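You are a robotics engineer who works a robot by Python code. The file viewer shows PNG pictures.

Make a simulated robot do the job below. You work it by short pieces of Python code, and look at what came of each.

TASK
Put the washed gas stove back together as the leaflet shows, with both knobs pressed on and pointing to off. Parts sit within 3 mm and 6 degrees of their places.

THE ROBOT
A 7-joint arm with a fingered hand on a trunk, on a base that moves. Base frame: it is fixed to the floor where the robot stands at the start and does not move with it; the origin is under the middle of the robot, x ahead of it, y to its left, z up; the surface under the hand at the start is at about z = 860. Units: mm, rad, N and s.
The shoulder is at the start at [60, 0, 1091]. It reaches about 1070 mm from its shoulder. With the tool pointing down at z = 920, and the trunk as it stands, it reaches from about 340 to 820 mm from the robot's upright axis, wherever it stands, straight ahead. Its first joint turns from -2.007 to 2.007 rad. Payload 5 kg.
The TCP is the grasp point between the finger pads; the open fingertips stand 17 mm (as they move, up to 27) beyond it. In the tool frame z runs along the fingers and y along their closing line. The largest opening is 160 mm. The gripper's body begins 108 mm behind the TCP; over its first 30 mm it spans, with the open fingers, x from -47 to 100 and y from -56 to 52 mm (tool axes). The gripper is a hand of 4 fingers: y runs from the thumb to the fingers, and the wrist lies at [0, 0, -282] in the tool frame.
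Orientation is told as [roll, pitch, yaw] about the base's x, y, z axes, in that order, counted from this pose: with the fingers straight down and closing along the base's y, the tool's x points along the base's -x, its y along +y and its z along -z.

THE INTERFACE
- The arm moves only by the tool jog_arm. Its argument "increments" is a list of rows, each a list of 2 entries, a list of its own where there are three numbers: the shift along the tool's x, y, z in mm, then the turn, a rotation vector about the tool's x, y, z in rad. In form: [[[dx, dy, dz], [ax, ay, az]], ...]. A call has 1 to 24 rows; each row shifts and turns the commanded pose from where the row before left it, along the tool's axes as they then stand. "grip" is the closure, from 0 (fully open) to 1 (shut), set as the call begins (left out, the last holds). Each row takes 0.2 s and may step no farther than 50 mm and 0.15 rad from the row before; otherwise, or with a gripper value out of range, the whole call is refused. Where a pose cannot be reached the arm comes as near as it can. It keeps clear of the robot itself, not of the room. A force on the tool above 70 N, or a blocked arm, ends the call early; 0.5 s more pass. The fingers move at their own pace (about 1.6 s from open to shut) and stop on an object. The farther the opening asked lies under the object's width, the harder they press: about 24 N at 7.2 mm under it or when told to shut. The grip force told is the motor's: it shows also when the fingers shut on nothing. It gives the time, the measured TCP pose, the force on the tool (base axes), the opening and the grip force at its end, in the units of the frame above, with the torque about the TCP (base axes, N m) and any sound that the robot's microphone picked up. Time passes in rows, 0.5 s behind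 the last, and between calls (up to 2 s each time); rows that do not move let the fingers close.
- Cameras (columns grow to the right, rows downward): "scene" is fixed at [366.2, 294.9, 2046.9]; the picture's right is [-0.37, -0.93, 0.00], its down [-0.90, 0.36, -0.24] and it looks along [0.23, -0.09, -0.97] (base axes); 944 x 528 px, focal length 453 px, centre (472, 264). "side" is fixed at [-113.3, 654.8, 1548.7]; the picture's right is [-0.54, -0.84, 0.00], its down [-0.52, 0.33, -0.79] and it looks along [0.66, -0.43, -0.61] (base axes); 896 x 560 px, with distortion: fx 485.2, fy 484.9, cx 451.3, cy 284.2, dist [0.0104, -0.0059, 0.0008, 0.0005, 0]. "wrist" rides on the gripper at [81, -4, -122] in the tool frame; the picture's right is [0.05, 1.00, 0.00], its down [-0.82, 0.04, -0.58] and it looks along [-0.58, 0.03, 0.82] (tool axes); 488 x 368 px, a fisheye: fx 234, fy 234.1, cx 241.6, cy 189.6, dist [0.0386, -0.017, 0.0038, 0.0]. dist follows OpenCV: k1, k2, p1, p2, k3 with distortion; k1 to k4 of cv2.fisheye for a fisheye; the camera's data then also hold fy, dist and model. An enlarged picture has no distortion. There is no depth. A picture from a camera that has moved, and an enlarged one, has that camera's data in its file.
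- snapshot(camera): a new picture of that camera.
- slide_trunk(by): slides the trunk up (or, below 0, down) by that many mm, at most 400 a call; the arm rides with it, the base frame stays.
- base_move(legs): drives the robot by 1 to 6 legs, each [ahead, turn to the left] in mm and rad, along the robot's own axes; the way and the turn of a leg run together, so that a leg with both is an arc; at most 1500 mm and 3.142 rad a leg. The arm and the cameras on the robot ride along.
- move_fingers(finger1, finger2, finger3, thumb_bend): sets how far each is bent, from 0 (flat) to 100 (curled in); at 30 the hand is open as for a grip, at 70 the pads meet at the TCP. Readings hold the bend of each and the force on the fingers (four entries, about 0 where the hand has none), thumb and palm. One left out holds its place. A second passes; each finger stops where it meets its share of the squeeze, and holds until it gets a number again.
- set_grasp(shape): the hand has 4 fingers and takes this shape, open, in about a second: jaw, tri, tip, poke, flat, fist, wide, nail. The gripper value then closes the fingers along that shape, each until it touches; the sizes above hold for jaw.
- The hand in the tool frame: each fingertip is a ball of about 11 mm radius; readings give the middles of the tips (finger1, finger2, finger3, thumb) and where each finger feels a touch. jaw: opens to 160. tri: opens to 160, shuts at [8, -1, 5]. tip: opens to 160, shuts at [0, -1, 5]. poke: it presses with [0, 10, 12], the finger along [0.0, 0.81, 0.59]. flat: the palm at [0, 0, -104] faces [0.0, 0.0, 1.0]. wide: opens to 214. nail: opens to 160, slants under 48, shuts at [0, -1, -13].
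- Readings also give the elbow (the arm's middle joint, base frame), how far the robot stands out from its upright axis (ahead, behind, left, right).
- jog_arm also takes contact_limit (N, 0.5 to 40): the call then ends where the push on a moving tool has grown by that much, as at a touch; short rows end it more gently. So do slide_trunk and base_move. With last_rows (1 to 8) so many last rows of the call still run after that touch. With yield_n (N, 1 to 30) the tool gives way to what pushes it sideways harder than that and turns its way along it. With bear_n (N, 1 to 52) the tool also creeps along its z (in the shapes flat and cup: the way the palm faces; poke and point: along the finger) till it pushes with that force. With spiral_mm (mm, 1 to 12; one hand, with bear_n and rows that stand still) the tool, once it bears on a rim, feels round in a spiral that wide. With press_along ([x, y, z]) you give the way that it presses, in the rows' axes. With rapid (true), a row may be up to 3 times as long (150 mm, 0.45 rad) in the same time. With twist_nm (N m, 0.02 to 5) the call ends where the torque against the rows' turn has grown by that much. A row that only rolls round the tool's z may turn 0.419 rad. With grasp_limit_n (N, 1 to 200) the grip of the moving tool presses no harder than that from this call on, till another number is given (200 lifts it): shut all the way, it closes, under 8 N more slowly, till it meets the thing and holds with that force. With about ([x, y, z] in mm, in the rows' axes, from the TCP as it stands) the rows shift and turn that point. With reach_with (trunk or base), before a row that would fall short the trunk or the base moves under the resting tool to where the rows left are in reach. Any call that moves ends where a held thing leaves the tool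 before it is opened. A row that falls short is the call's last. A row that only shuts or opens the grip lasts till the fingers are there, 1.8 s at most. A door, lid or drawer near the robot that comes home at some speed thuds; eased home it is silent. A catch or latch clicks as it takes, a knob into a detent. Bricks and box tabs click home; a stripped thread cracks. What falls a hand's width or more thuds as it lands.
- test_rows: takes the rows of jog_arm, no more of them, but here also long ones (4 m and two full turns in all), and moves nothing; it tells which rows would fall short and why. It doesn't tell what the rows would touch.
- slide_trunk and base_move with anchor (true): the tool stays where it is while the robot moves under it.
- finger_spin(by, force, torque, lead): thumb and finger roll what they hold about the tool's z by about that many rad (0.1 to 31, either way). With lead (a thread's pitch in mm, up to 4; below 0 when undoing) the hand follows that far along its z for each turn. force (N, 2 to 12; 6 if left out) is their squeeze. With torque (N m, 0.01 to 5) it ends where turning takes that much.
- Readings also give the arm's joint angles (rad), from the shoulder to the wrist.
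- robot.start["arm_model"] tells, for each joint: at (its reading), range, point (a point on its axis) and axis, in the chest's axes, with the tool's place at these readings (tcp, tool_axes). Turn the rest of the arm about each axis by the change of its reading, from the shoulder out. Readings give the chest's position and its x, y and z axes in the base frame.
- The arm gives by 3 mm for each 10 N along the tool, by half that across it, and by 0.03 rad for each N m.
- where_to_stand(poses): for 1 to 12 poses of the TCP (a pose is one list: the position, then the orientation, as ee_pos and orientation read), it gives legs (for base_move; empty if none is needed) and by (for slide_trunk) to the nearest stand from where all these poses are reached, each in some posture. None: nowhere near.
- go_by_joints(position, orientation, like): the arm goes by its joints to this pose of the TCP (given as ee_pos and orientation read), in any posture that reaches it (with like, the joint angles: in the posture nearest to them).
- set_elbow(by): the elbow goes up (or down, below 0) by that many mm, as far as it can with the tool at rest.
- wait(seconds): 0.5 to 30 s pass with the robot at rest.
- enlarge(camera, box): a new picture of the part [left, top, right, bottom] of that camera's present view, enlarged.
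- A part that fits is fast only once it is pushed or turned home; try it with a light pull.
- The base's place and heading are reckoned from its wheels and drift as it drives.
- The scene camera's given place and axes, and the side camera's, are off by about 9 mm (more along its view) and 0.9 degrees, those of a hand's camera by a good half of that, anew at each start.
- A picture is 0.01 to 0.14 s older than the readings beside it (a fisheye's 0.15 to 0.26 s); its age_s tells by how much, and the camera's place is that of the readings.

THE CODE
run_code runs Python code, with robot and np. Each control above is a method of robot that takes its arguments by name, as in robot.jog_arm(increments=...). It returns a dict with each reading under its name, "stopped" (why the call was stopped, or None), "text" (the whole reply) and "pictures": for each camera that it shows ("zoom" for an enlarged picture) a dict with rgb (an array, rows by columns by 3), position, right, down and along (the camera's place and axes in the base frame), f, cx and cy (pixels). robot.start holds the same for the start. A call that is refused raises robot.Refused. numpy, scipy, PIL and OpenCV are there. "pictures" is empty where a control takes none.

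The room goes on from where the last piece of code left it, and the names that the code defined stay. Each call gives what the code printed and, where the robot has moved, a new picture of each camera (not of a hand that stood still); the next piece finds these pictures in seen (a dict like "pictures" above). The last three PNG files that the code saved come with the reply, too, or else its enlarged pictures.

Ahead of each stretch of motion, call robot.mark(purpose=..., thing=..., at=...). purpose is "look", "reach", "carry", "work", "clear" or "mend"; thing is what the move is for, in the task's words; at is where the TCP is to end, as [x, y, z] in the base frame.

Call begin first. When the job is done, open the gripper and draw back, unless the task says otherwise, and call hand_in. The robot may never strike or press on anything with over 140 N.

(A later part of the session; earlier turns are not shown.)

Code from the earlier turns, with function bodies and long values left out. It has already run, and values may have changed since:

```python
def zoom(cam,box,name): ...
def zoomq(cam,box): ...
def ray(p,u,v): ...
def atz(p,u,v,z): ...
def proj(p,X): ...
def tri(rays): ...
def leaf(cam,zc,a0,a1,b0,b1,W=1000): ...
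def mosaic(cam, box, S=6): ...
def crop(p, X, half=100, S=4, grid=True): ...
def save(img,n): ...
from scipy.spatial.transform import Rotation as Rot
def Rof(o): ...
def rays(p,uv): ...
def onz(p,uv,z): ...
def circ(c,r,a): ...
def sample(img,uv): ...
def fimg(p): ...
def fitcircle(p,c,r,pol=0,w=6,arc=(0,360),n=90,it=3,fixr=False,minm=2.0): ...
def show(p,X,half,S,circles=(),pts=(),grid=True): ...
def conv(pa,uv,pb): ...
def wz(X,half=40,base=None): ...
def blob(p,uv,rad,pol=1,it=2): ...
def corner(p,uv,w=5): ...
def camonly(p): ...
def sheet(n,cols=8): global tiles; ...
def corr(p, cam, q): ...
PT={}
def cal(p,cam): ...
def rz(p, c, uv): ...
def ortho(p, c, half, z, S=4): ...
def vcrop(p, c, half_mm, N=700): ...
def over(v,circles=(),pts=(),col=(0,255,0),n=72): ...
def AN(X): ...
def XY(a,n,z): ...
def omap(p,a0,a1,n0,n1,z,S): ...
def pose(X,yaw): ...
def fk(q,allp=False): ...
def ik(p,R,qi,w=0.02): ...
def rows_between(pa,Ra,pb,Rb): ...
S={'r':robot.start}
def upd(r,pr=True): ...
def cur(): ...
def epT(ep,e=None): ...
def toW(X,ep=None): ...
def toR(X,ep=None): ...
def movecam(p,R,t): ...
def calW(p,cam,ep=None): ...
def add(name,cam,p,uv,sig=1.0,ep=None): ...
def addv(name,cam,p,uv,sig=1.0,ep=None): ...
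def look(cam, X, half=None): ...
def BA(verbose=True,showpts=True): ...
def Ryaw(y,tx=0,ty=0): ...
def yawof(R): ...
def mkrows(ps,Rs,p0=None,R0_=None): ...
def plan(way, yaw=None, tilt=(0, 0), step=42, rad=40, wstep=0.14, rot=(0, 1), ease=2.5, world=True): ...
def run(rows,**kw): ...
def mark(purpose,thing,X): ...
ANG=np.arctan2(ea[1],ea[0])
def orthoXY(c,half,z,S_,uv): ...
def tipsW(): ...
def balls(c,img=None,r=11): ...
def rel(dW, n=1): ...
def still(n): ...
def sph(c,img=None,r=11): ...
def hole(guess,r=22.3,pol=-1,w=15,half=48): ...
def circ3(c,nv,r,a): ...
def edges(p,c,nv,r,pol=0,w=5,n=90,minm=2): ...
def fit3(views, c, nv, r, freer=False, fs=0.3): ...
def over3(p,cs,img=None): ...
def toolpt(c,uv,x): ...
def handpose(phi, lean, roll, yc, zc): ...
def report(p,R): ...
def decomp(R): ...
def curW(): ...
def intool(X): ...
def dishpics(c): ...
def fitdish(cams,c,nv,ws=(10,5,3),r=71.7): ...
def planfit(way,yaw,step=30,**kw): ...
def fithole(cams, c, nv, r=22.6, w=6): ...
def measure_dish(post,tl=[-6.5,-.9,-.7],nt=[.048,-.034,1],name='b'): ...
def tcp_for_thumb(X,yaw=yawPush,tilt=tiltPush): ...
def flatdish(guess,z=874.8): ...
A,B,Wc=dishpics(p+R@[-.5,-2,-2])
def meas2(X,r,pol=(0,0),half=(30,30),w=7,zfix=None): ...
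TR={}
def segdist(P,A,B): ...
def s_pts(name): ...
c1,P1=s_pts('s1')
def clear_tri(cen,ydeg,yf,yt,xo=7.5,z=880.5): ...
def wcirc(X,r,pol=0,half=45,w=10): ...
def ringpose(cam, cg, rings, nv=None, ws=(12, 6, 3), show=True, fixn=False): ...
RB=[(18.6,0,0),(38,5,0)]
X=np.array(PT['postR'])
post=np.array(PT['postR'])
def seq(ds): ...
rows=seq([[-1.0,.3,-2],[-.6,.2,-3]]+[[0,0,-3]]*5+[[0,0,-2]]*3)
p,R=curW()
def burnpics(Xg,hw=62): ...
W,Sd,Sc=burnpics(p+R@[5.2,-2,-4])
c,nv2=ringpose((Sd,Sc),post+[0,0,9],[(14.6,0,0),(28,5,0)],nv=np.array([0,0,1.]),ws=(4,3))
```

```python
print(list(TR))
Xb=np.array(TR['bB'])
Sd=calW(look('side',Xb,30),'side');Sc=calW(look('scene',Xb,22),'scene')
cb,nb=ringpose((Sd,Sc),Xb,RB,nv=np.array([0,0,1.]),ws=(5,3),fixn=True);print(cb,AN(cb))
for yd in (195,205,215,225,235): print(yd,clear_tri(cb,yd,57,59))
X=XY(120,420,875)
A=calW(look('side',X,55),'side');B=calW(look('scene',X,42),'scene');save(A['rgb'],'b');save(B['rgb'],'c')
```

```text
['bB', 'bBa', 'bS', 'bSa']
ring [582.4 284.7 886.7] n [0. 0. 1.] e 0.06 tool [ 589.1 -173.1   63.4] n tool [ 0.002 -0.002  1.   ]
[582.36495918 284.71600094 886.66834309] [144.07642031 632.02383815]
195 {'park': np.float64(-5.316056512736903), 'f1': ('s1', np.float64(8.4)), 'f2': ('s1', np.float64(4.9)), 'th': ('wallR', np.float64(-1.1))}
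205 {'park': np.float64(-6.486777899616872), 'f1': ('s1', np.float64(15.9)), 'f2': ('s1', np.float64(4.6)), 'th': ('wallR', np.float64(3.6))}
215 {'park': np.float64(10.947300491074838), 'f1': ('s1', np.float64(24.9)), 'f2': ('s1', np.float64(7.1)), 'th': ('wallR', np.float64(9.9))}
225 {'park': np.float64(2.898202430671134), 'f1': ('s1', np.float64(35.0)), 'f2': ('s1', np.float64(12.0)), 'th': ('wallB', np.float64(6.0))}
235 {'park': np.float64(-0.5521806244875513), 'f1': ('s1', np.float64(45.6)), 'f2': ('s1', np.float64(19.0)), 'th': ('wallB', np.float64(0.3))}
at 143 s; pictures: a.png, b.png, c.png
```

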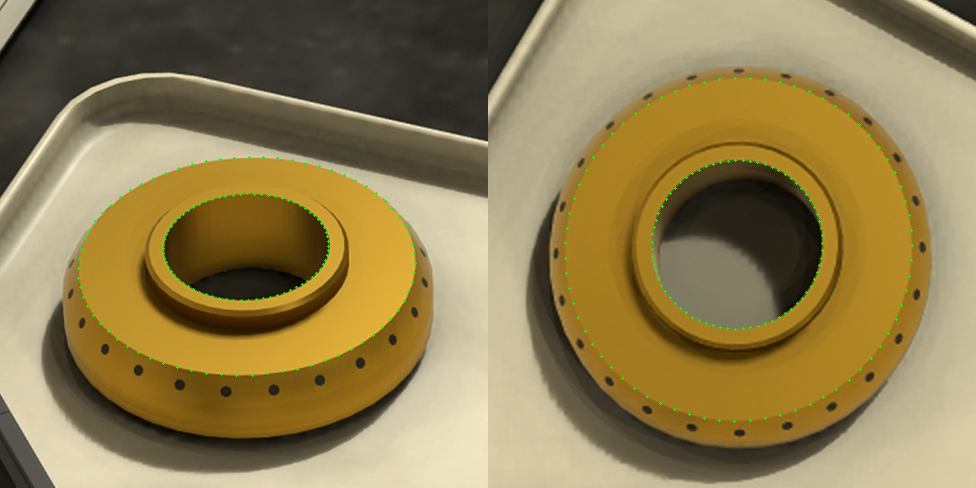

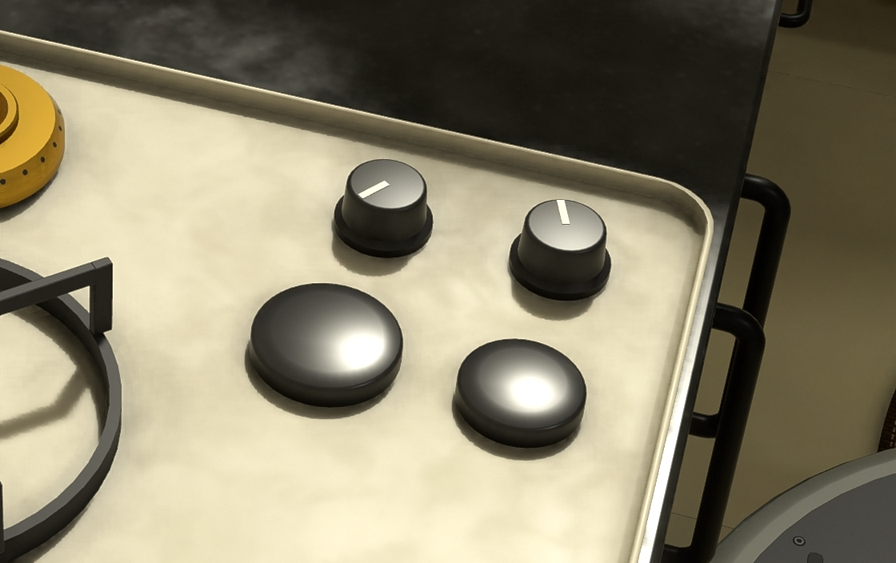

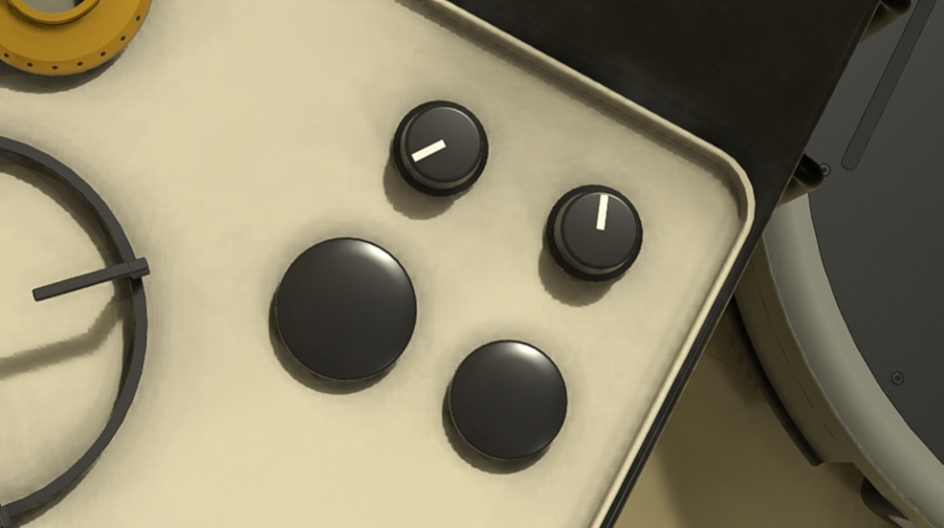

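```python
p,R=curW()
mark('clear','small burner head',p+[0,0,40])
rows=seq([[0,0,0],[0,0,1.5],[0,0,5],[0,0,12],[0,0,14],[0,0,10]])
r=run(rows,grip=0.6)
p,R=curW()
yw=np.radians(215)+ANG-np.pi/2; Rg=Ryaw(yw)
gB=np.r_[cb[:2],882.5]-Rg@[7.5,-1.5,0]
hov=gB+[0,0,48]
mark('reach','big burner head',gB)
rows=planfit([p+(hov-p)*[.12,.12,0]+[0,0,18],np.r_[hov[:2],1010],hov],yw,step=38,rad=70,rot=(.03,.85),ease=2.5)
r=run(rows,grip=0.41)
W=calW(look('wrist',cb,75),'wrist')
cw,_=ringpose(W,cb,RB,nv=np.array([0,0,1.]),ws=(6,3),fixn=True);print(cw,cb)
print('at z',atz(W,*proj(W,cw),886.7))
```

```text
stopped: None | pos [1078.9, -81.3, 993.4] ori [0.002, -0.002, -0.94] F [1.6, -0.1, 0.2] T [-0.01, 0.0, 0.0] w 64.4 gf 0.0
  world [1071.3  -83.7  993.4] aim err [-2.4 -0.5 -0.7] tips [[30.4, 43.0, 7.2], [0.3, 42.6, 7.7], [-29.8, 124.9, -15.2], [0.1, -45.2, 4.0]] ff [0.1, 0.0, 0.1, 0.1, 0.0, 0.0]
   joints allow a turn about the tool's z of [4.014, -2.269]
rows 22 step 38.0
stopped: None | pos [594.1, 300.8, 930.8] ori [0.003, 0.001, 1.275] F [0.1, -0.5, 0.4] T [0.0, 0.0, 0.0] w 93.6 gf 0.0
  world [582.1 292.7 930.8] aim err [-0.9  0.4  0.3] tips [[30.0, 57.2, 7.0], [0.1, 56.6, 7.5], [-29.8, 124.9, -15.2], [0.5, -59.2, 4.0]] ff [0.0, 0.0, 0.0, 0.0, 0.1, 0.0]
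   joints allow a turn about the tool's z of [5.934, -1.396]
ring [582.8 285.3 886.8] n [0. 0. 1.] e 0.06 tool [ 6.9 -2.9 44. ] n tool [-0.001 -0.003  1.   ]
[582.83819658 285.25737892 886.83087247] [582.36495918 284.71600094 886.66834309]
at z [582.85411637 285.31541401 886.7       ]
at 150 s; pictures: scene, wrist, side, a.png
```

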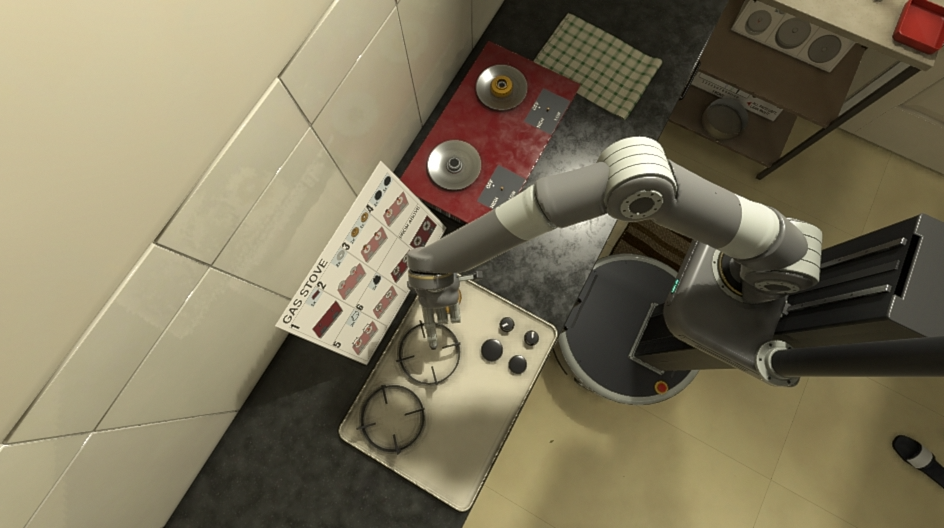

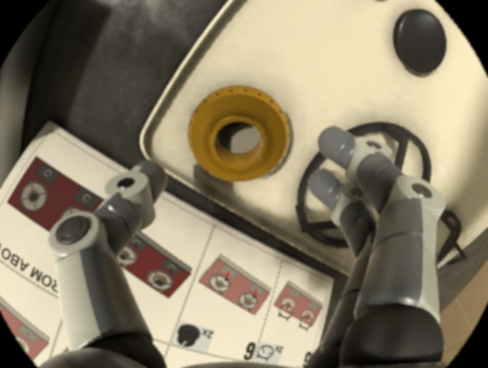

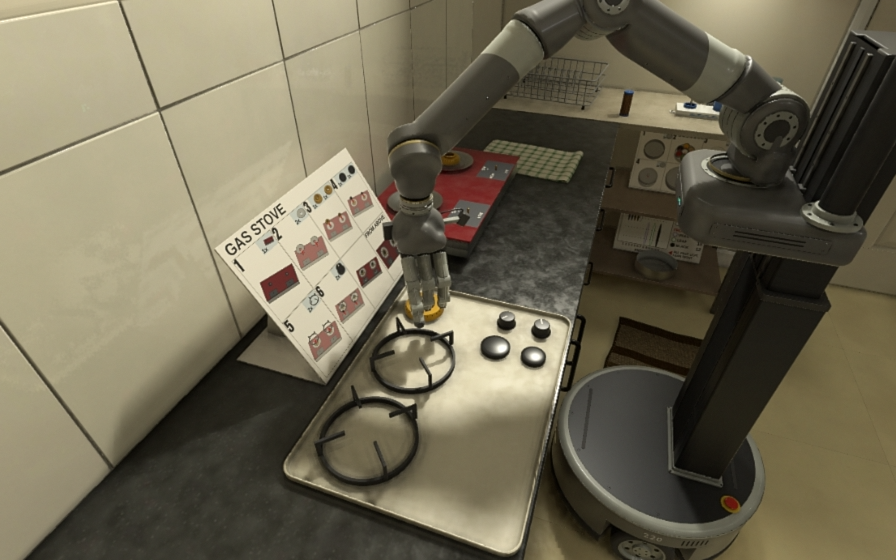

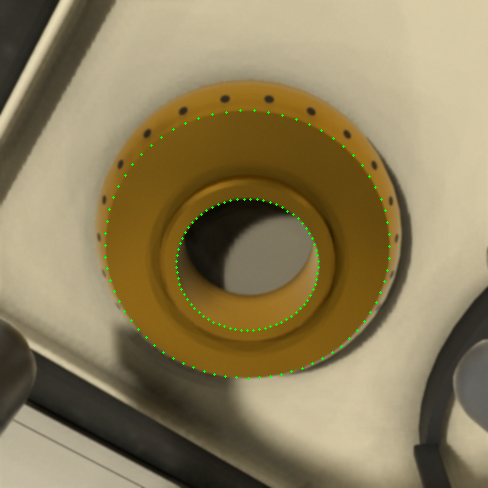

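```python
p,R=curW()
cm=(cw+cb)/2
gB=np.r_[cm[:2],882.5]-R@[7.5,-2,0]; gB[2]=882.5
rows=plan([gB],None,step=9,ease=1.5)
r=run(rows,contact_limit=8)
print(intool(cm).round(1))
if not r['stopped'] and abs(curW()[0][2]-882.5)<1.6:
    r=run(still(5),grip=0.7,grasp_limit_n=22)
W=calW(look('wrist',cb,75),'wrist');save(W['rgb'],'a')
```

```text
stopped: None | pos [595.9, 299.1, 885.0] ori [0.003, 0.001, 1.275] F [0.1, 0.0, 0.5] T [-0.04, 0.0, 0.01] w 93.6 gf 0.0
  world [584.  291.1 885. ] aim err [ 1.2 -1.7  2.5] tips [[30.0, 57.2, 7.0], [0.1, 56.6, 7.5], [-29.8, 124.9, -15.2], [0.5, -59.2, 4.0]] ff [0.0, 0.1, 0.0, 0.0, 0.0, 0.0]
   joints allow a turn about the tool's z of [5.934, -1.571]
[ 6.2 -0.4 -1.7]
at 153 s; pictures: scene, wrist, side, a.png
```

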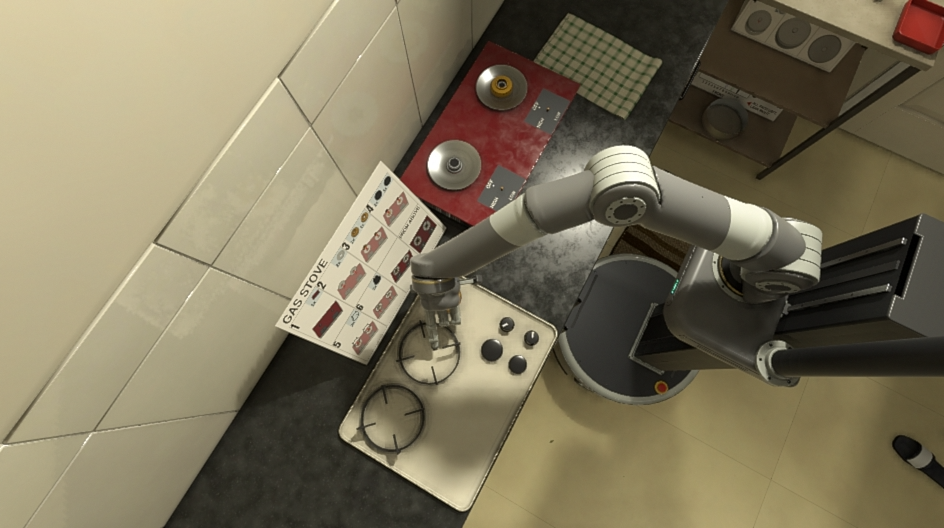

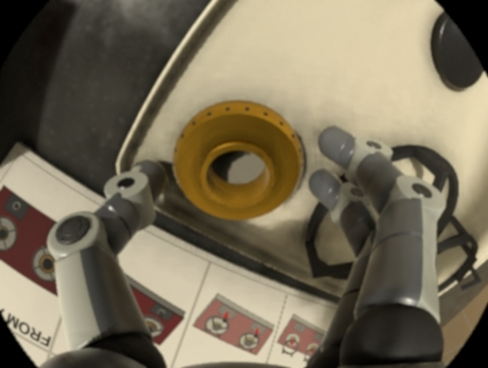

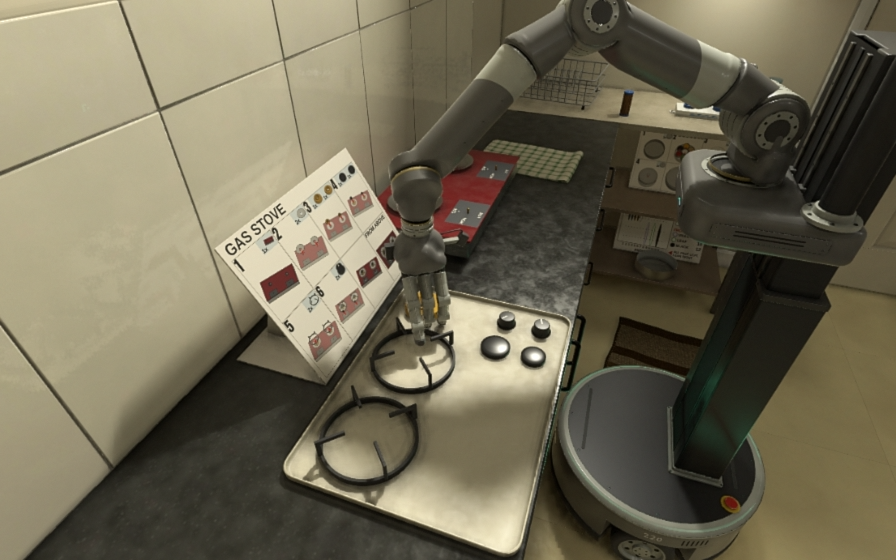

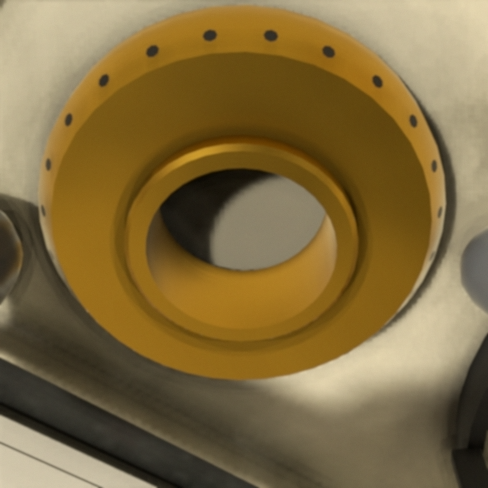

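```python
p,R=curW()
d=gB-p; d[2]=882.3-p[2]
r=run(seq([d/2,d/2]),contact_limit=6)
print(intool(cm).round(1))
if curW()[0][2]<883.6:
    r=run(still(5),grip=0.7,grasp_limit_n=22)
W=calW(look('wrist',cb,75),'wrist');save(W['rgb'],'a')
```

```text
stopped: None | pos [595.2, 300.5, 882.6] ori [0.007, 0.001, 1.277] F [0.2, 0.3, 2.3] T [-0.04, 0.18, 0.02] w 93.9 gf 0.2
  world [583.2 292.5 882.6] aim err [ 0.5 -0.3  0.3] tips [[30.0, 57.2, 7.0], [0.1, 56.6, 7.5], [-29.8, 124.9, -15.2], [0.5, -59.2, 4.0]] ff [0.9, 1.5, 0.0, 0.0, 0.0, 0.1]
   touch [[29.3, 59.7, 19.0], [-1.5, 58.8, 19.3], None, None]
   joints allow a turn about the tool's z of [5.934, -1.571]
[ 7.4 -1.4 -4.2]
stopped: None | pos [594.6, 301.2, 881.4] ori [0.011, -0.001, 1.275] F [-0.3, 0.6, 2.3] T [0.02, 0.15, 0.0] w 72.1 gf 22.0
  world [582.6 293.1 881.4] aim err [-0.6  0.7 -1.2] tips [[29.5, 45.0, 6.5], [0.5, 48.4, 6.8], [-30.2, 105.0, 0.2], [-0.7, -49.5, 4.0]] ff [13.2, 11.7, 0.0, 0.1, 21.9, 0.0]
   mean force [-0.81, 0.17, 2.41]
   touch [[27.7, 38.9, 7.8], [2.2, 43.1, 9.7], None, [1.8, -39.9, 3.6]]
   joints allow a turn about the tool's z of [5.934, -1.571]
at 155 s; pictures: scene, wrist, side, a.png
```

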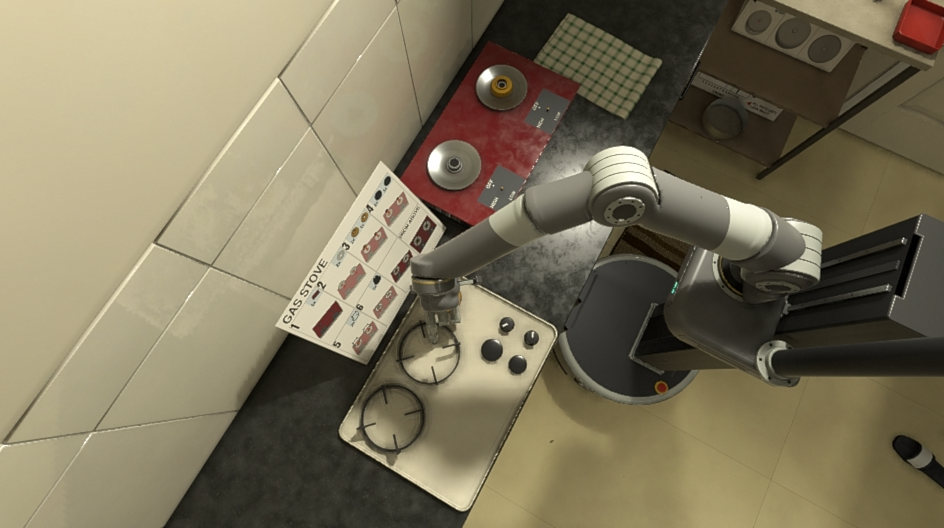

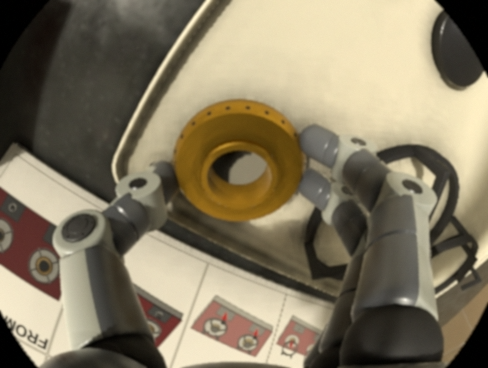

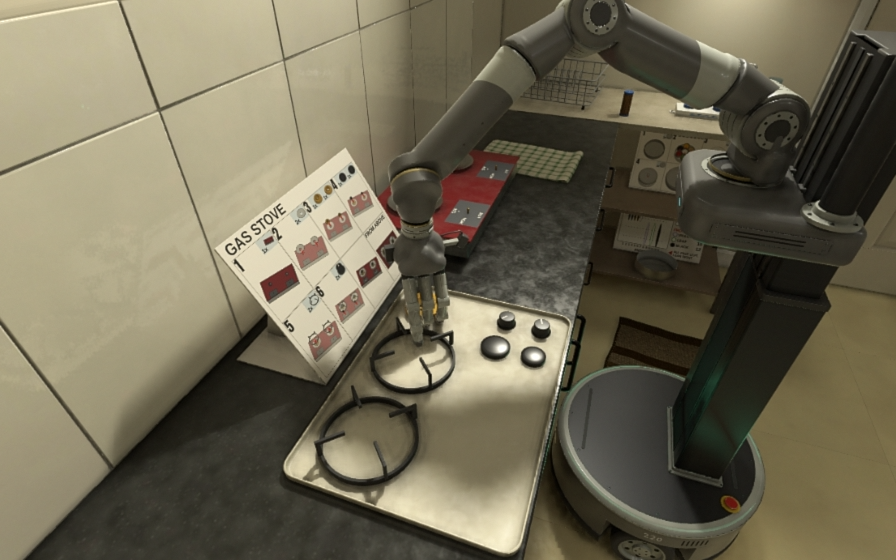

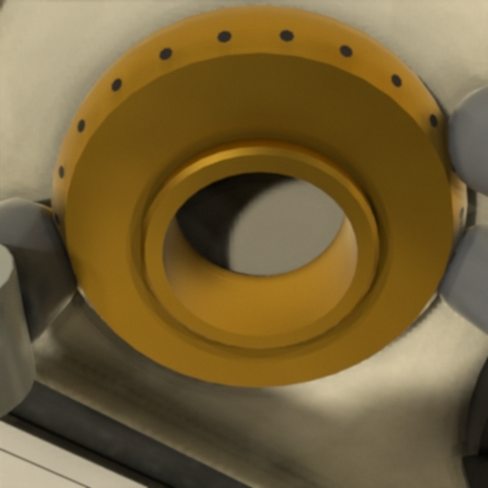

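```python
p,R=curW()
c0,n0=ringpose(W,p+R@[7,-1.5,-5.3],RB,nv=np.array([0,0,1.]),ws=(6,3),fixn=True); t0=intool(c0)
postL=np.array(PT['postL'])
mark('carry','big burner head',postL+[0,0,4])
r=run(seq([[0,0,2],[0,0,5],[0,0,7],[0,0,4]]))
p,R=curW()
W=calW(look('wrist',p+R@t0,75),'wrist')
c1_,n1_=ringpose(W,p+R@t0,RB,nv=-R[:,2],ws=(6,3),fixn=False);print(t0,intool(c1_))
```

```text
ring [580.9 286.5 887.6] n [0. 0. 1.] e 0.04 tool [ 6.8 -0.1 -6.2] n tool [ 0.001 -0.011  1.   ]
stopped: None | pos [595.5, 301.5, 899.1] ori [0.003, 0.0, 1.275] F [0.3, 1.1, -2.5] T [-0.02, -0.03, 0.02] w 72.1 gf 22.6
  world [583.5 293.5 899.1] aim err [ 0.9  0.3 -0.3] tips [[29.5, 45.0, 6.5], [-0.2, 47.6, 5.3], [-30.2, 95.0, 4.1], [-0.7, -49.5, 4.0]] ff [11.6, 10.0, 0.1, 0.0, 21.8, 0.0]
   touch [[26.9, 37.7, 5.8], [2.2, 41.7, 6.0], None, [2.5, -40.0, 3.9]]
   joints allow a turn about the tool's z of [5.934, -1.396]
ring [580.2 286.  905.6] n [-0.018  0.013  1.   ] e 0.05 tool [ 8.1  1.1 -6.5] n tool [ 0.007 -0.024  1.   ]
[ 6.84847301 -0.13828689 -6.23779924] [ 8.13347356  1.11267073 -6.52676416]
at 156 s; pictures: scene, wrist, side, a.png
```

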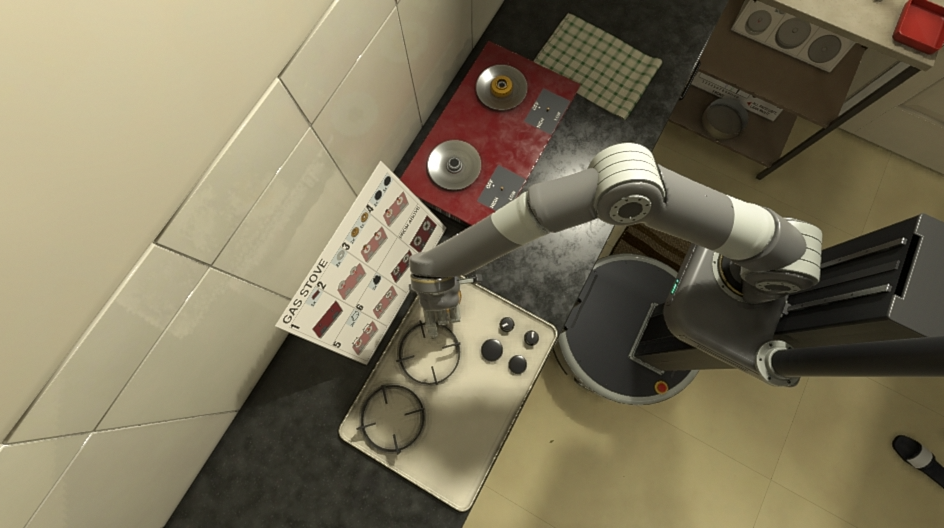

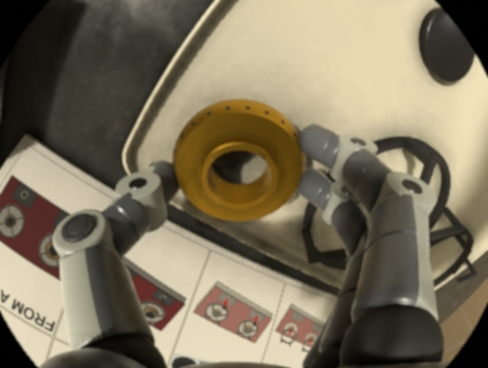

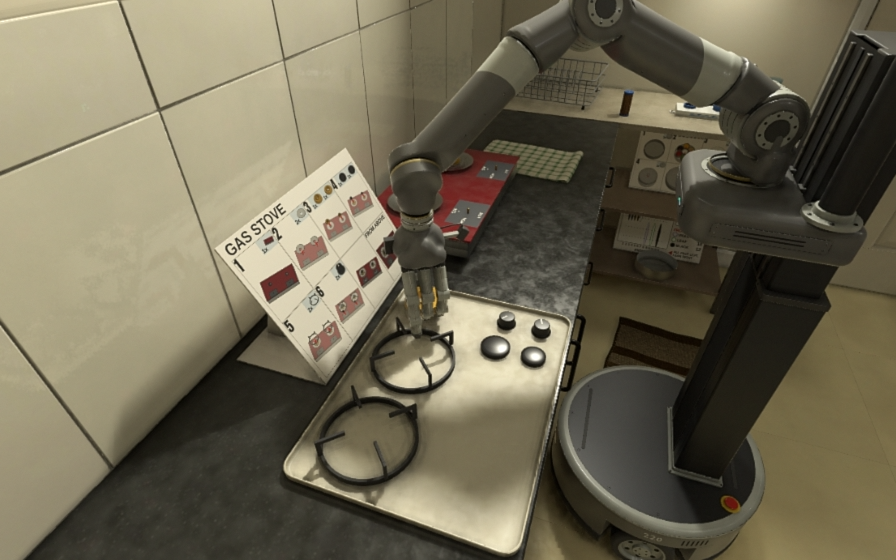

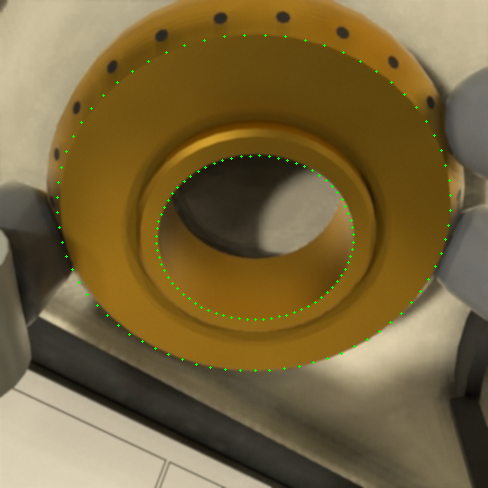

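```python
def poses(rows):
    p,R=cur();out=[]
    for d,w in rows:
        p=p+R@np.array(d);R=R@Rot.from_rotvec(w).as_matrix();out.append((toW(p),epT(S['ep'])[0]@R))
    return out
def leafdist(X):
    a,n=AN(X);z=X[2]
    u=np.array([154,263.]);L=np.linalg.norm(u);u/=L
    q=np.array([n-724,z-860]);s=np.clip(q@u,0,L);da=max(0,a-310,-108-a)
    return np.hypot(da,np.linalg.norm(q-s*u))
HP=np.array([[-30,135,-15],[-30,105,5],[-42,110,-40],[40,85,-40],[30,60,18],[0,-65,16],[0,-100,-40],[100,0,-122],[50,55,-110],[-50,55,-110],[-50,-55,-110],[50,-55,-110]],float)
def chk(rows,pts=HP):
    P=poses(rows)
    print('leaflet',round(min(leafdist(p+R@q) for p,R in P for q in pts),1),'wall',round(min(945-AN(p+R@q)[1] for p,R in P for q in pts),1))
p,R=curW(); hb=np.array([7.7,0.6,-5.8]); yw=-0.6
goal=postL+[0,0,7+23]-Ryaw(yw)@hb
way=[p+[0,0,100],XY(400,660,1003),np.r_[goal[:2],1003],goal]
rows=planfit(way,yw,step=28,rad=70,rot=(.12,.93),ease=3.5);chk(rows);print(goal,postL)
```

```text
rows 21 step 28.0
leaflet 23.9 wall 24.6
[903.9070237 125.766482  971.0040131] [897.89072494 130.60943041 946.8040131 ]
at 156 s; pictures: none, as the robot has not moved
```

```python
r=run(rows)
p,R=curW()
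W,Sd,Sc=burnpics(p+R@hb,75)
def fitb(cams,g,rings,nv):
    best=None
    for dx in (0,-1.5,1.5):
        for dy in (0,-1.5,1.5):
            c=np.array(g)+[dx,dy,0]
            sc=0
            for P in cams:
                img=fimg(P)
                for r_,dz,_ in rings:
                    a=np.linspace(0,2*np.pi,90,endpoint=False)
                    v1=sample(img,proj(P,circ3(c-nv*dz,nv,r_+.6,a))[:,None]);v0=sample(img,proj(P,circ3(c-nv*dz,nv,r_-.6,a))[:,None])
                    sc+=np.sqrt(np.abs(v1-v0).mean(-1)).mean()
            if best is None or sc>best[0]: best=(sc,c)
    return ringpose(cams,best[1],rings,nv=nv,ws=(5,3))
c,nv2=fitb((Sd,Sc),p+R@hb,RB,-R[:,2]);print(c-postL,c-23*nv2-postL)
save(over3(Sd,[(postL-[0,0,15.5],[0,0,1],21.8)]),'b')
```

```text
stopped: None | pos [913.8, 131.6, 972.5] ori [0.001, -0.002, -0.601] F [0.1, 0.2, -3.3] T [-0.05, -0.01, 0.01] w 72.0 gf 22.4
  world [903.8 127.2 972.5] aim err [-0.1  1.5  1.5] tips [[29.5, 45.0, 6.5], [-0.2, 47.6, 5.3], [-30.2, 95.0, 4.1], [-0.7, -49.5, 4.0]] ff [11.8, 10.0, 0.1, 0.0, 21.3, 0.0]
   touch [[27.0, 37.7, 6.1], [3.0, 41.0, 5.5], None, [2.0, -40.1, 3.8]]
   joints allow a turn about the tool's z of [4.538, -2.618]
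ring [897.6 131.  976.7] n [0.004 0.013 1.   ] e 0.03 tool [ 7.2 -0.3 -4.2] n tool [-0.002 -0.015  1.   ]
[-0.26922199  0.43666545 29.87747726] [-0.36761621  0.12627951  6.87978218]
at 161 s; pictures: scene, wrist, side, a.png, b.png
```

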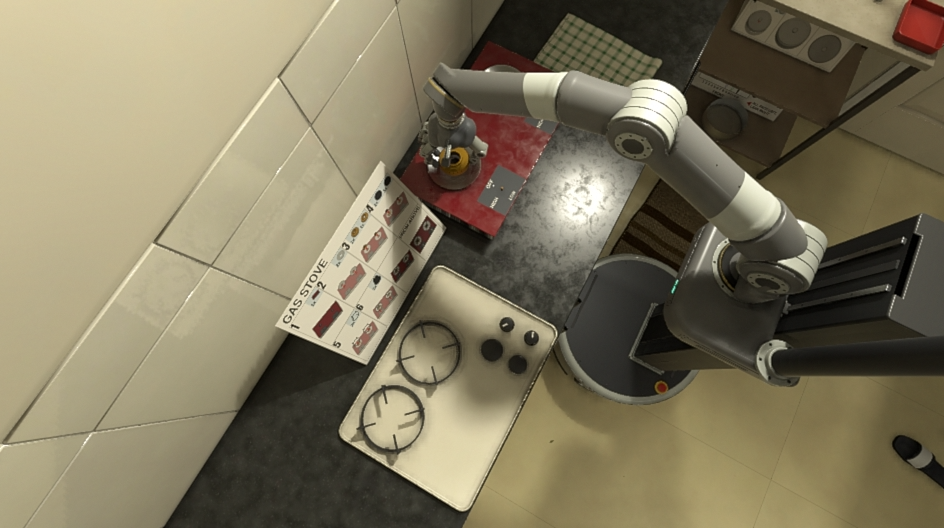

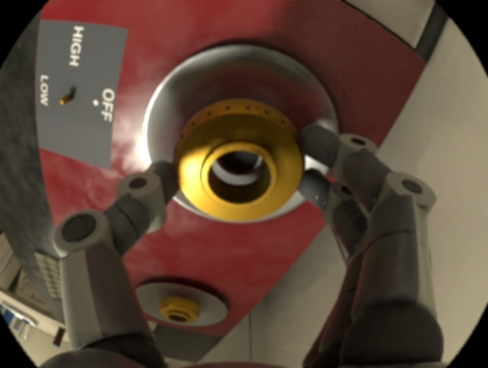

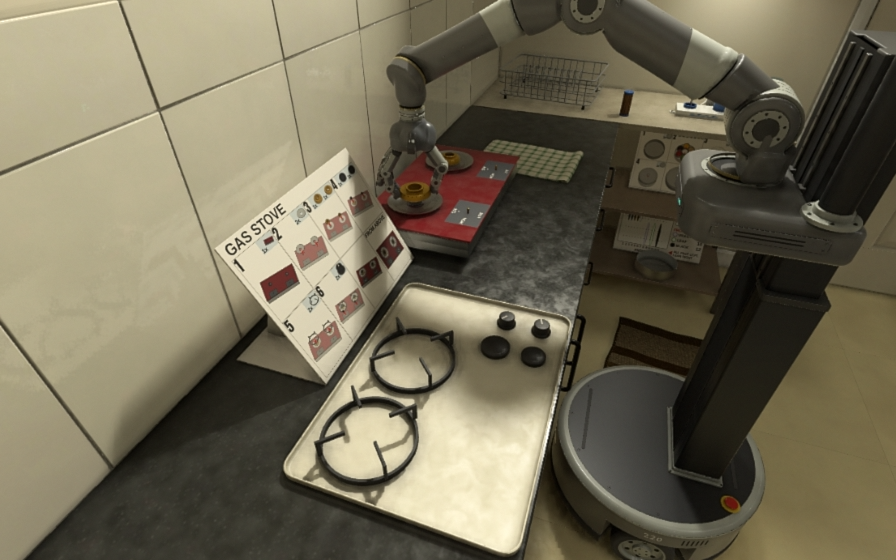

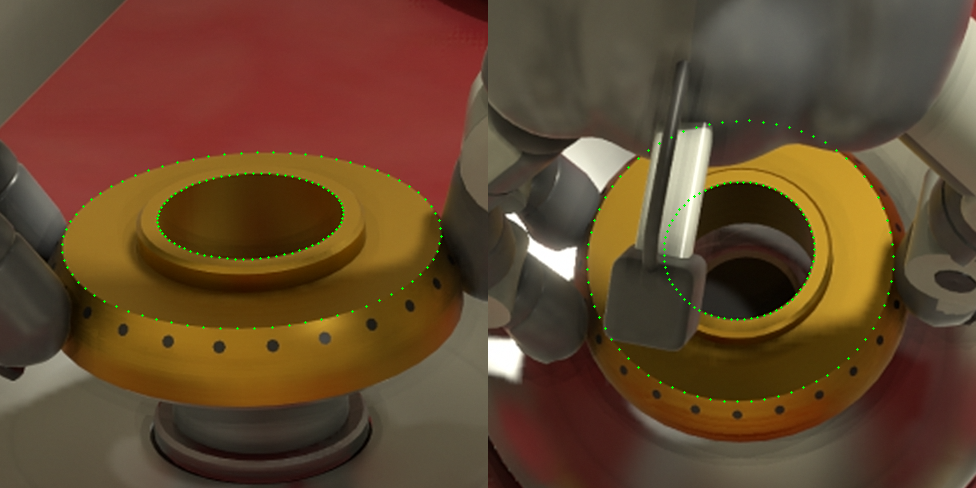

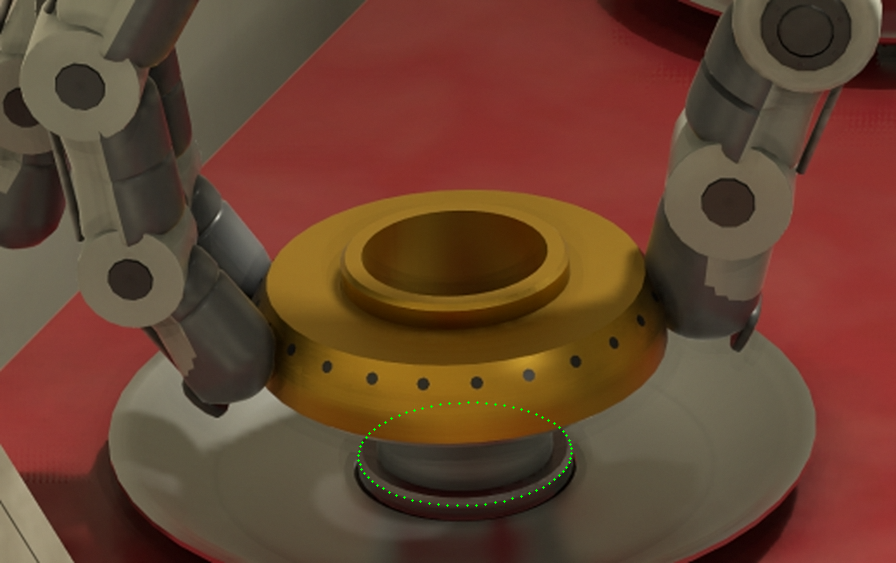

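```python
rows=seq([[.2,.4,-2],[0,0,-3]]+[[0,0,-3.5]]*4+[[0,0,-2]]*3)
r=run(rows,contact_limit=6)
p,R=curW()
W,Sd,Sc=burnpics(postL+[0,0,9],75)
c,nv2=fitb((Sd,Sc),np.r_[postL[:2],p[2]+4.2],RB,np.array([0,0,1.]));print(c-postL)
save(Sd['rgb'],'b')
```

```text
stopped: stopped in row 9: the force on the tool changed by as much as was asked; the commanded pose now lies on the row's line, as far along as the tool got | pos [913.9, 131.4, 950.5] ori [0.002, -0.001, -0.61] F [-0.3, -0.8, -1.6] T [0.05, -0.01, 0.01] w 72.0 gf 22.1
  world [903.9 127.  950.5] aim err [-0.1 -0.6  3. ] tips [[29.5, 45.0, 6.5], [-0.2, 47.6, 5.3], [-30.2, 95.0, 4.1], [-0.7, -49.5, 4.0]] ff [11.9, 10.6, 0.0, 0.1, 22.4, 0.0]
   touch [[27.1, 37.8, 5.9], [2.9, 41.7, 6.0], None, [2.3, -40.4, 3.7]]
   joints allow a turn about the tool's z of [4.363, -2.618]
   stopped in row 9 the force on the tool changed by as much as was asked; the commanded pose now lies on the row's line, as far along as the tool got
ring [898.1 131.5 955.8] n [0.003 0.012 1.   ] e 0.04 tool [ 7.3  0.4 -5.3] n tool [-0.003 -0.013  1.   ]
[0.21139761 0.88951035 8.95673436]
at 164 s; pictures: scene, wrist, side, a.png, b.png
```

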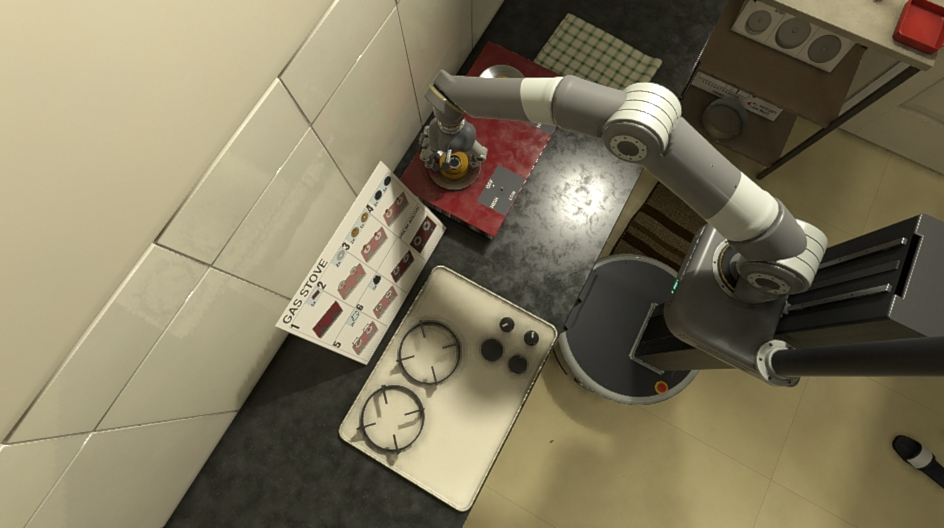

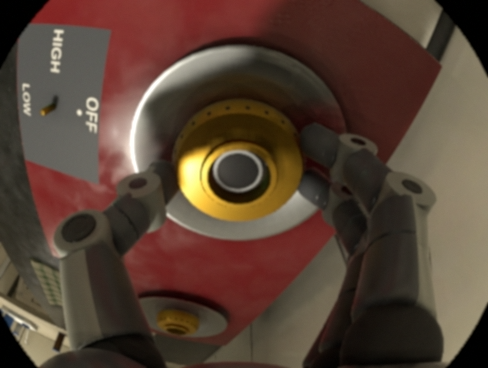

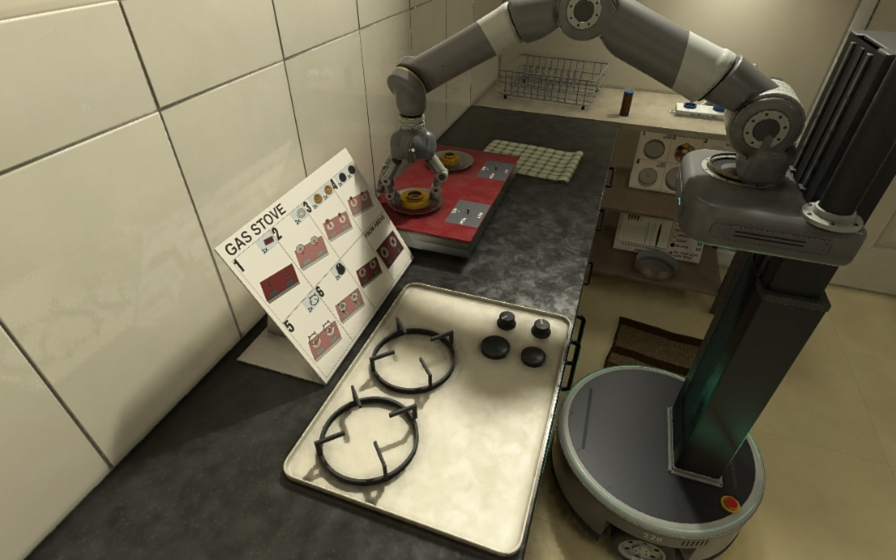

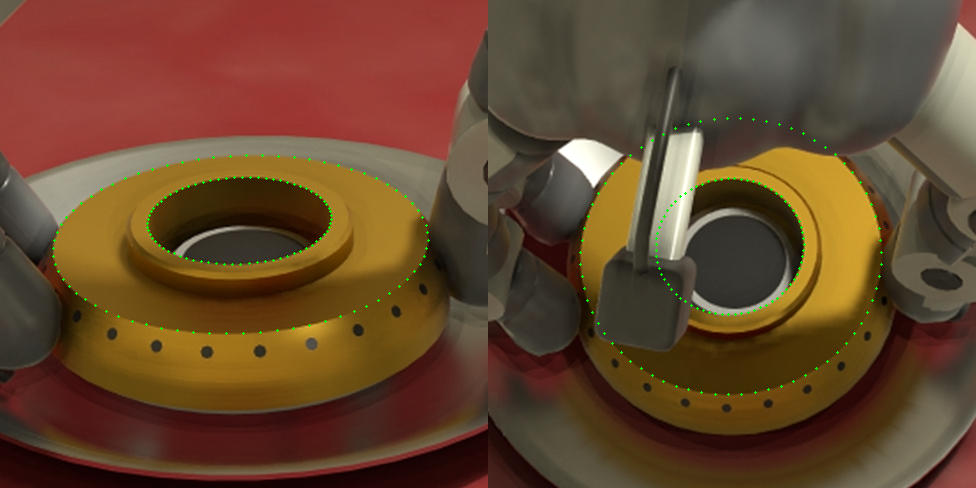

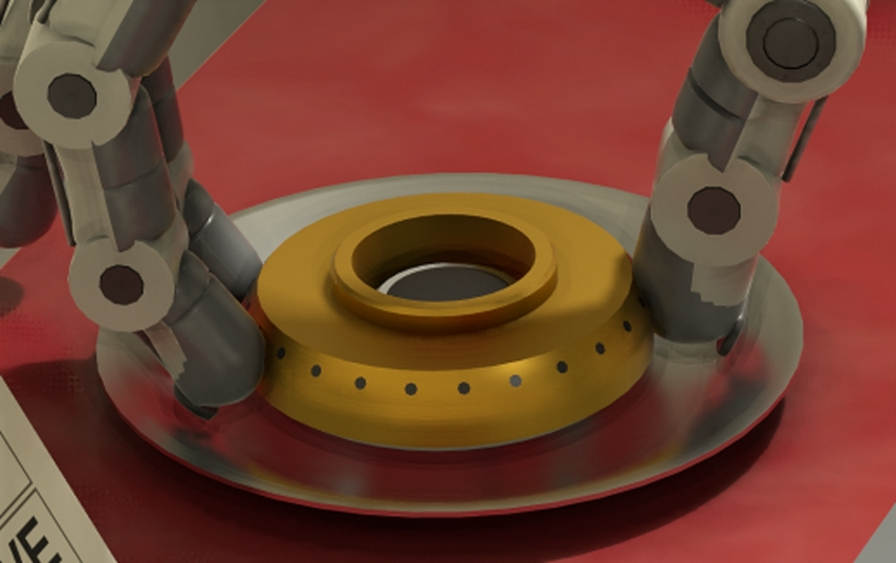

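```python
BB=c.copy()
capB=XY(79.5,458.5,872);capS=XY(79.5,383.5,872)
def gam(im,g=.5,k=255): return np.clip((im/255.)**g*k,0,255).astype(np.uint8)
CA={}
for nm,X,r_ in (('B',capB,29),('S',capS,24)):
    a=calW(look('side',X,20),'side');b=calW(look('scene',X,14),'scene')
    F=fitcircle(b,X,r_,1,w=14,it=4);print(nm,F['c'].round(1),round(F['r'],2),F['n'],F['rms'],AN(F['c']))
    CA[nm]=(a,b,F)
a,b,F=CA['B']
cc=F['c']
save(over3({**a,'rgb':gam(a['rgb'])},[(np.r_[cc[:2],863.6],[0,0,1],F['r'])]),'a')
save(gam(a['rgb']),'b');save(gam(CA['S'][0]['rgb']),'c')
```

```text
B [408.2 225.4 872. ] 28.68 90 0.07333719720188235 [ 80.90366181 459.2273351 ]
S [349.6 178.6 872. ] 23.73 89 0.0863118030305697 [ 80.50357321 384.25699225]
at 164 s; pictures: a.png, b.png, c.png
```

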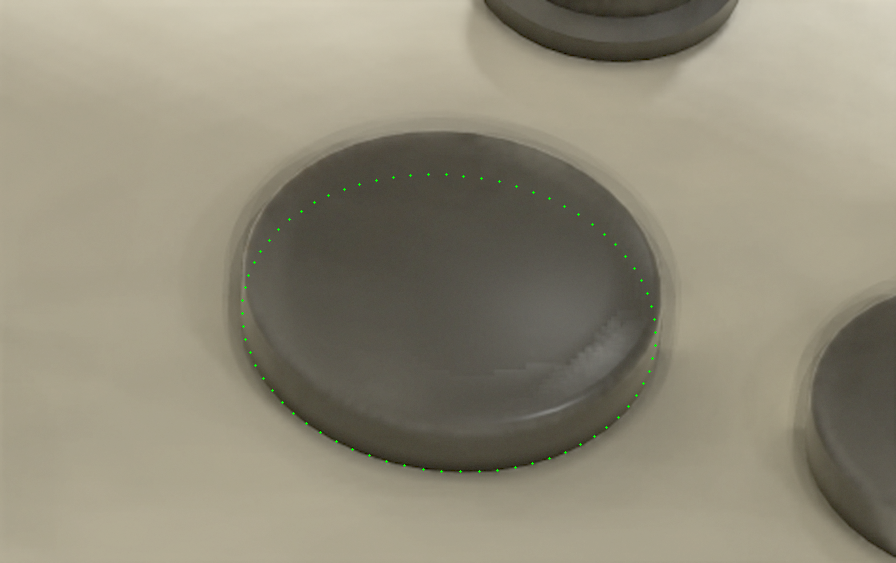

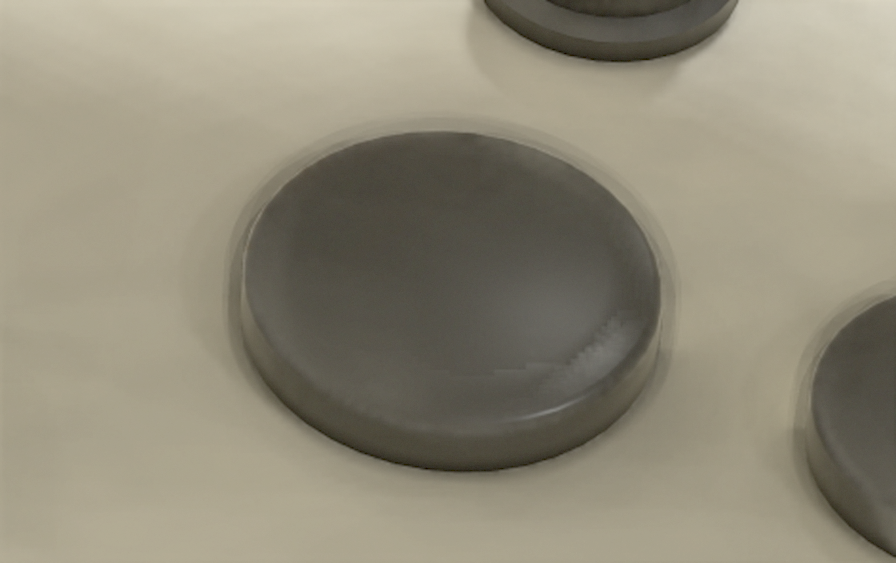

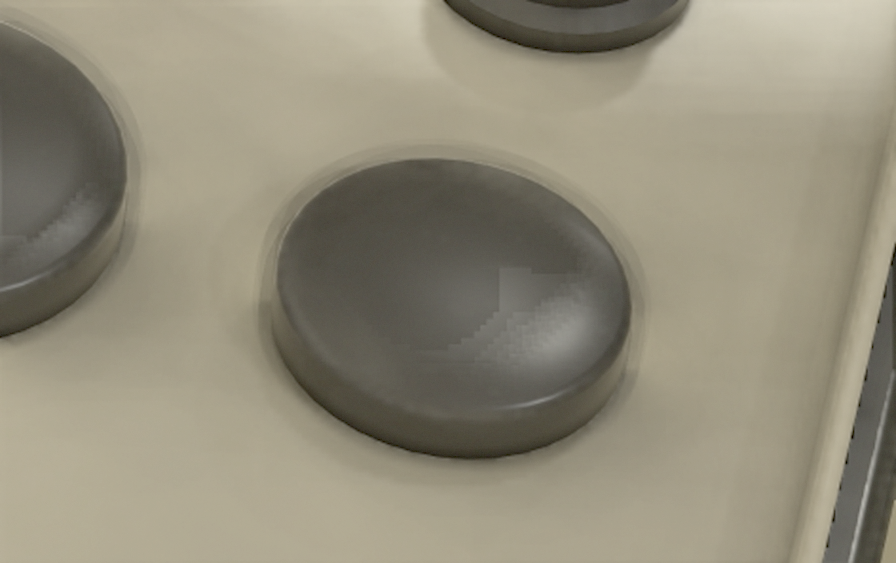

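```python
capB=np.r_[CA['B'][2]['c'][:2],871];capS=np.r_[CA['S'][2]['c'][:2],871]
KN={}
for nm,an in (('k1',(158,455)),('k2',(158,385))):
    X=XY(*an,867.5); b=calW(look('scene',X,12),'scene'); F=fitcircle(b,X,20,1,w=20,it=4); KN[nm]=F['c'];print(nm,F['c'].round(1),round(F['r'],2),F['n'],AN(F['c']).round(1))
def clr(cen,ydeg,yo,xo=7,skip=()):
    Rg=Ryaw(np.radians(ydeg)+ANG-np.pi/2);p=np.array([cen[0],cen[1],882.])-Rg[:,0]*xo
    out={}
    for nm,t,r_ in(('f1',[30,yo+2,6],11),('f2',[0,yo+2,6],11),('th',[0,-yo-5,5],13),('f3',[-30,95,5],12),('f3b',[-30,122,-12],12)):
        an=AN(p+Rg@np.array(t,float))
        o={'s1':np.linalg.norm(an-AN(c1))-83,'capB':np.linalg.norm(an-AN(capB))-29,'capS':np.linalg.norm(an-AN(capS))-24,'k1':np.linalg.norm(an-AN(KN['k1']))-20,'k2':np.linalg.norm(an-AN(KN['k2']))-20,'wallR':210-an[0],'wallF':an[1]-333}
        for k in skip:o.pop(k)
        k=min(o,key=o.get);out[nm]=(k,round(float(o[k]-r_),1))
    return out
for yd in (170,180,190,200,210,220):print(yd,clr(capB,yd,46,skip=['capB']))
for yd in (130,150,160,170,180,190,200):print(yd,clr(capS,yd,41,skip=['capB','capS']))
```

```text
k1 [454.  163.2 867.5] 19.95 75 [158.  455.9]
k2 [397.7 118.3 867.5] 19.97 68 [157.6 383.8]
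170 {'f1': ('capS', 44.2), 'f2': ('s1', 33.5), 'th': ('k1', -7.3), 'f3': ('s1', -10.5), 'f3b': ('s1', -9.6)}
180 {'f1': ('capS', 35.5), 'f2': ('s1', 40.9), 'th': ('k1', -4.9), 'f3': ('s1', 6.0), 'f3b': ('s1', 12.6)}
190 {'f1': ('capS', 26.4), 'f2': ('s1', 49.0), 'th': ('k1', 1.0), 'f3': ('s1', 23.6), 'f3b': ('s1', 34.6)}
200 {'f1': ('capS', 17.2), 'f2': ('capS', 45.4), 'th': ('k1', 8.8), 'f3': ('s1', 41.3), 'f3b': ('s1', 55.9)}
210 {'f1': ('capS', 7.9), 'f2': ('capS', 37.4), 'th': ('k1', 17.5), 'f3': ('s1', 58.8), 'f3b': ('s1', 76.3)}
220 {'f1': ('capS', -0.8), 'f2': ('capS', 29.2), 'th': ('k1', 26.4), 'f3': ('capS', 69.0), 'f3b': ('wallF', 64.2)}
130 {'f1': ('wallF', 58.4), 'f2': ('k1', 74.5), 'th': ('wallF', 7.5), 'f3': ('s1', 31.0), 'f3b': ('s1', 5.4)}
150 {'f1': ('wallF', 41.8), 'f2': ('wallF', 67.8), 'th': ('k2', 4.6), 'f3': ('s1', 39.0), 'f3b': ('s1', 24.3)}
160 {'f1': ('wallF', 33.4), 'f2': ('wallF', 61.5), 'th': ('k2', -0.3), 'f3': ('s1', 50.1), 'f3b': ('s1', 42.1)}
170 {'f1': ('wallF', 25.1), 'f2': ('wallF', 54.6), 'th': ('k2', -2.4), 'f3': ('s1', 64.4), 'f3b': ('s1', 62.7)}
180 {'f1': ('wallF', 17.3), 'f2': ('wallF', 47.3), 'th': ('k2', -1.0), 'f3': ('wallF', 76.3), 'f3b': ('wallF', 76.3)}
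190 {'f1': ('wallF', 10.1), 'f2': ('wallF', 39.7), 'th': ('k2', 3.4), 'f3': ('wallF', 59.2), 'f3b': ('wallF', 54.5)}
200 {'f1': ('wallF', 3.9), 'f2': ('wallF', 32.1), 'th': ('k2', 9.8), 'f3': ('wallF', 41.5), 'f3b': ('wallF', 32.3)}
at 164 s; pictures: 487_zoom.png, 488_zoom.png
```

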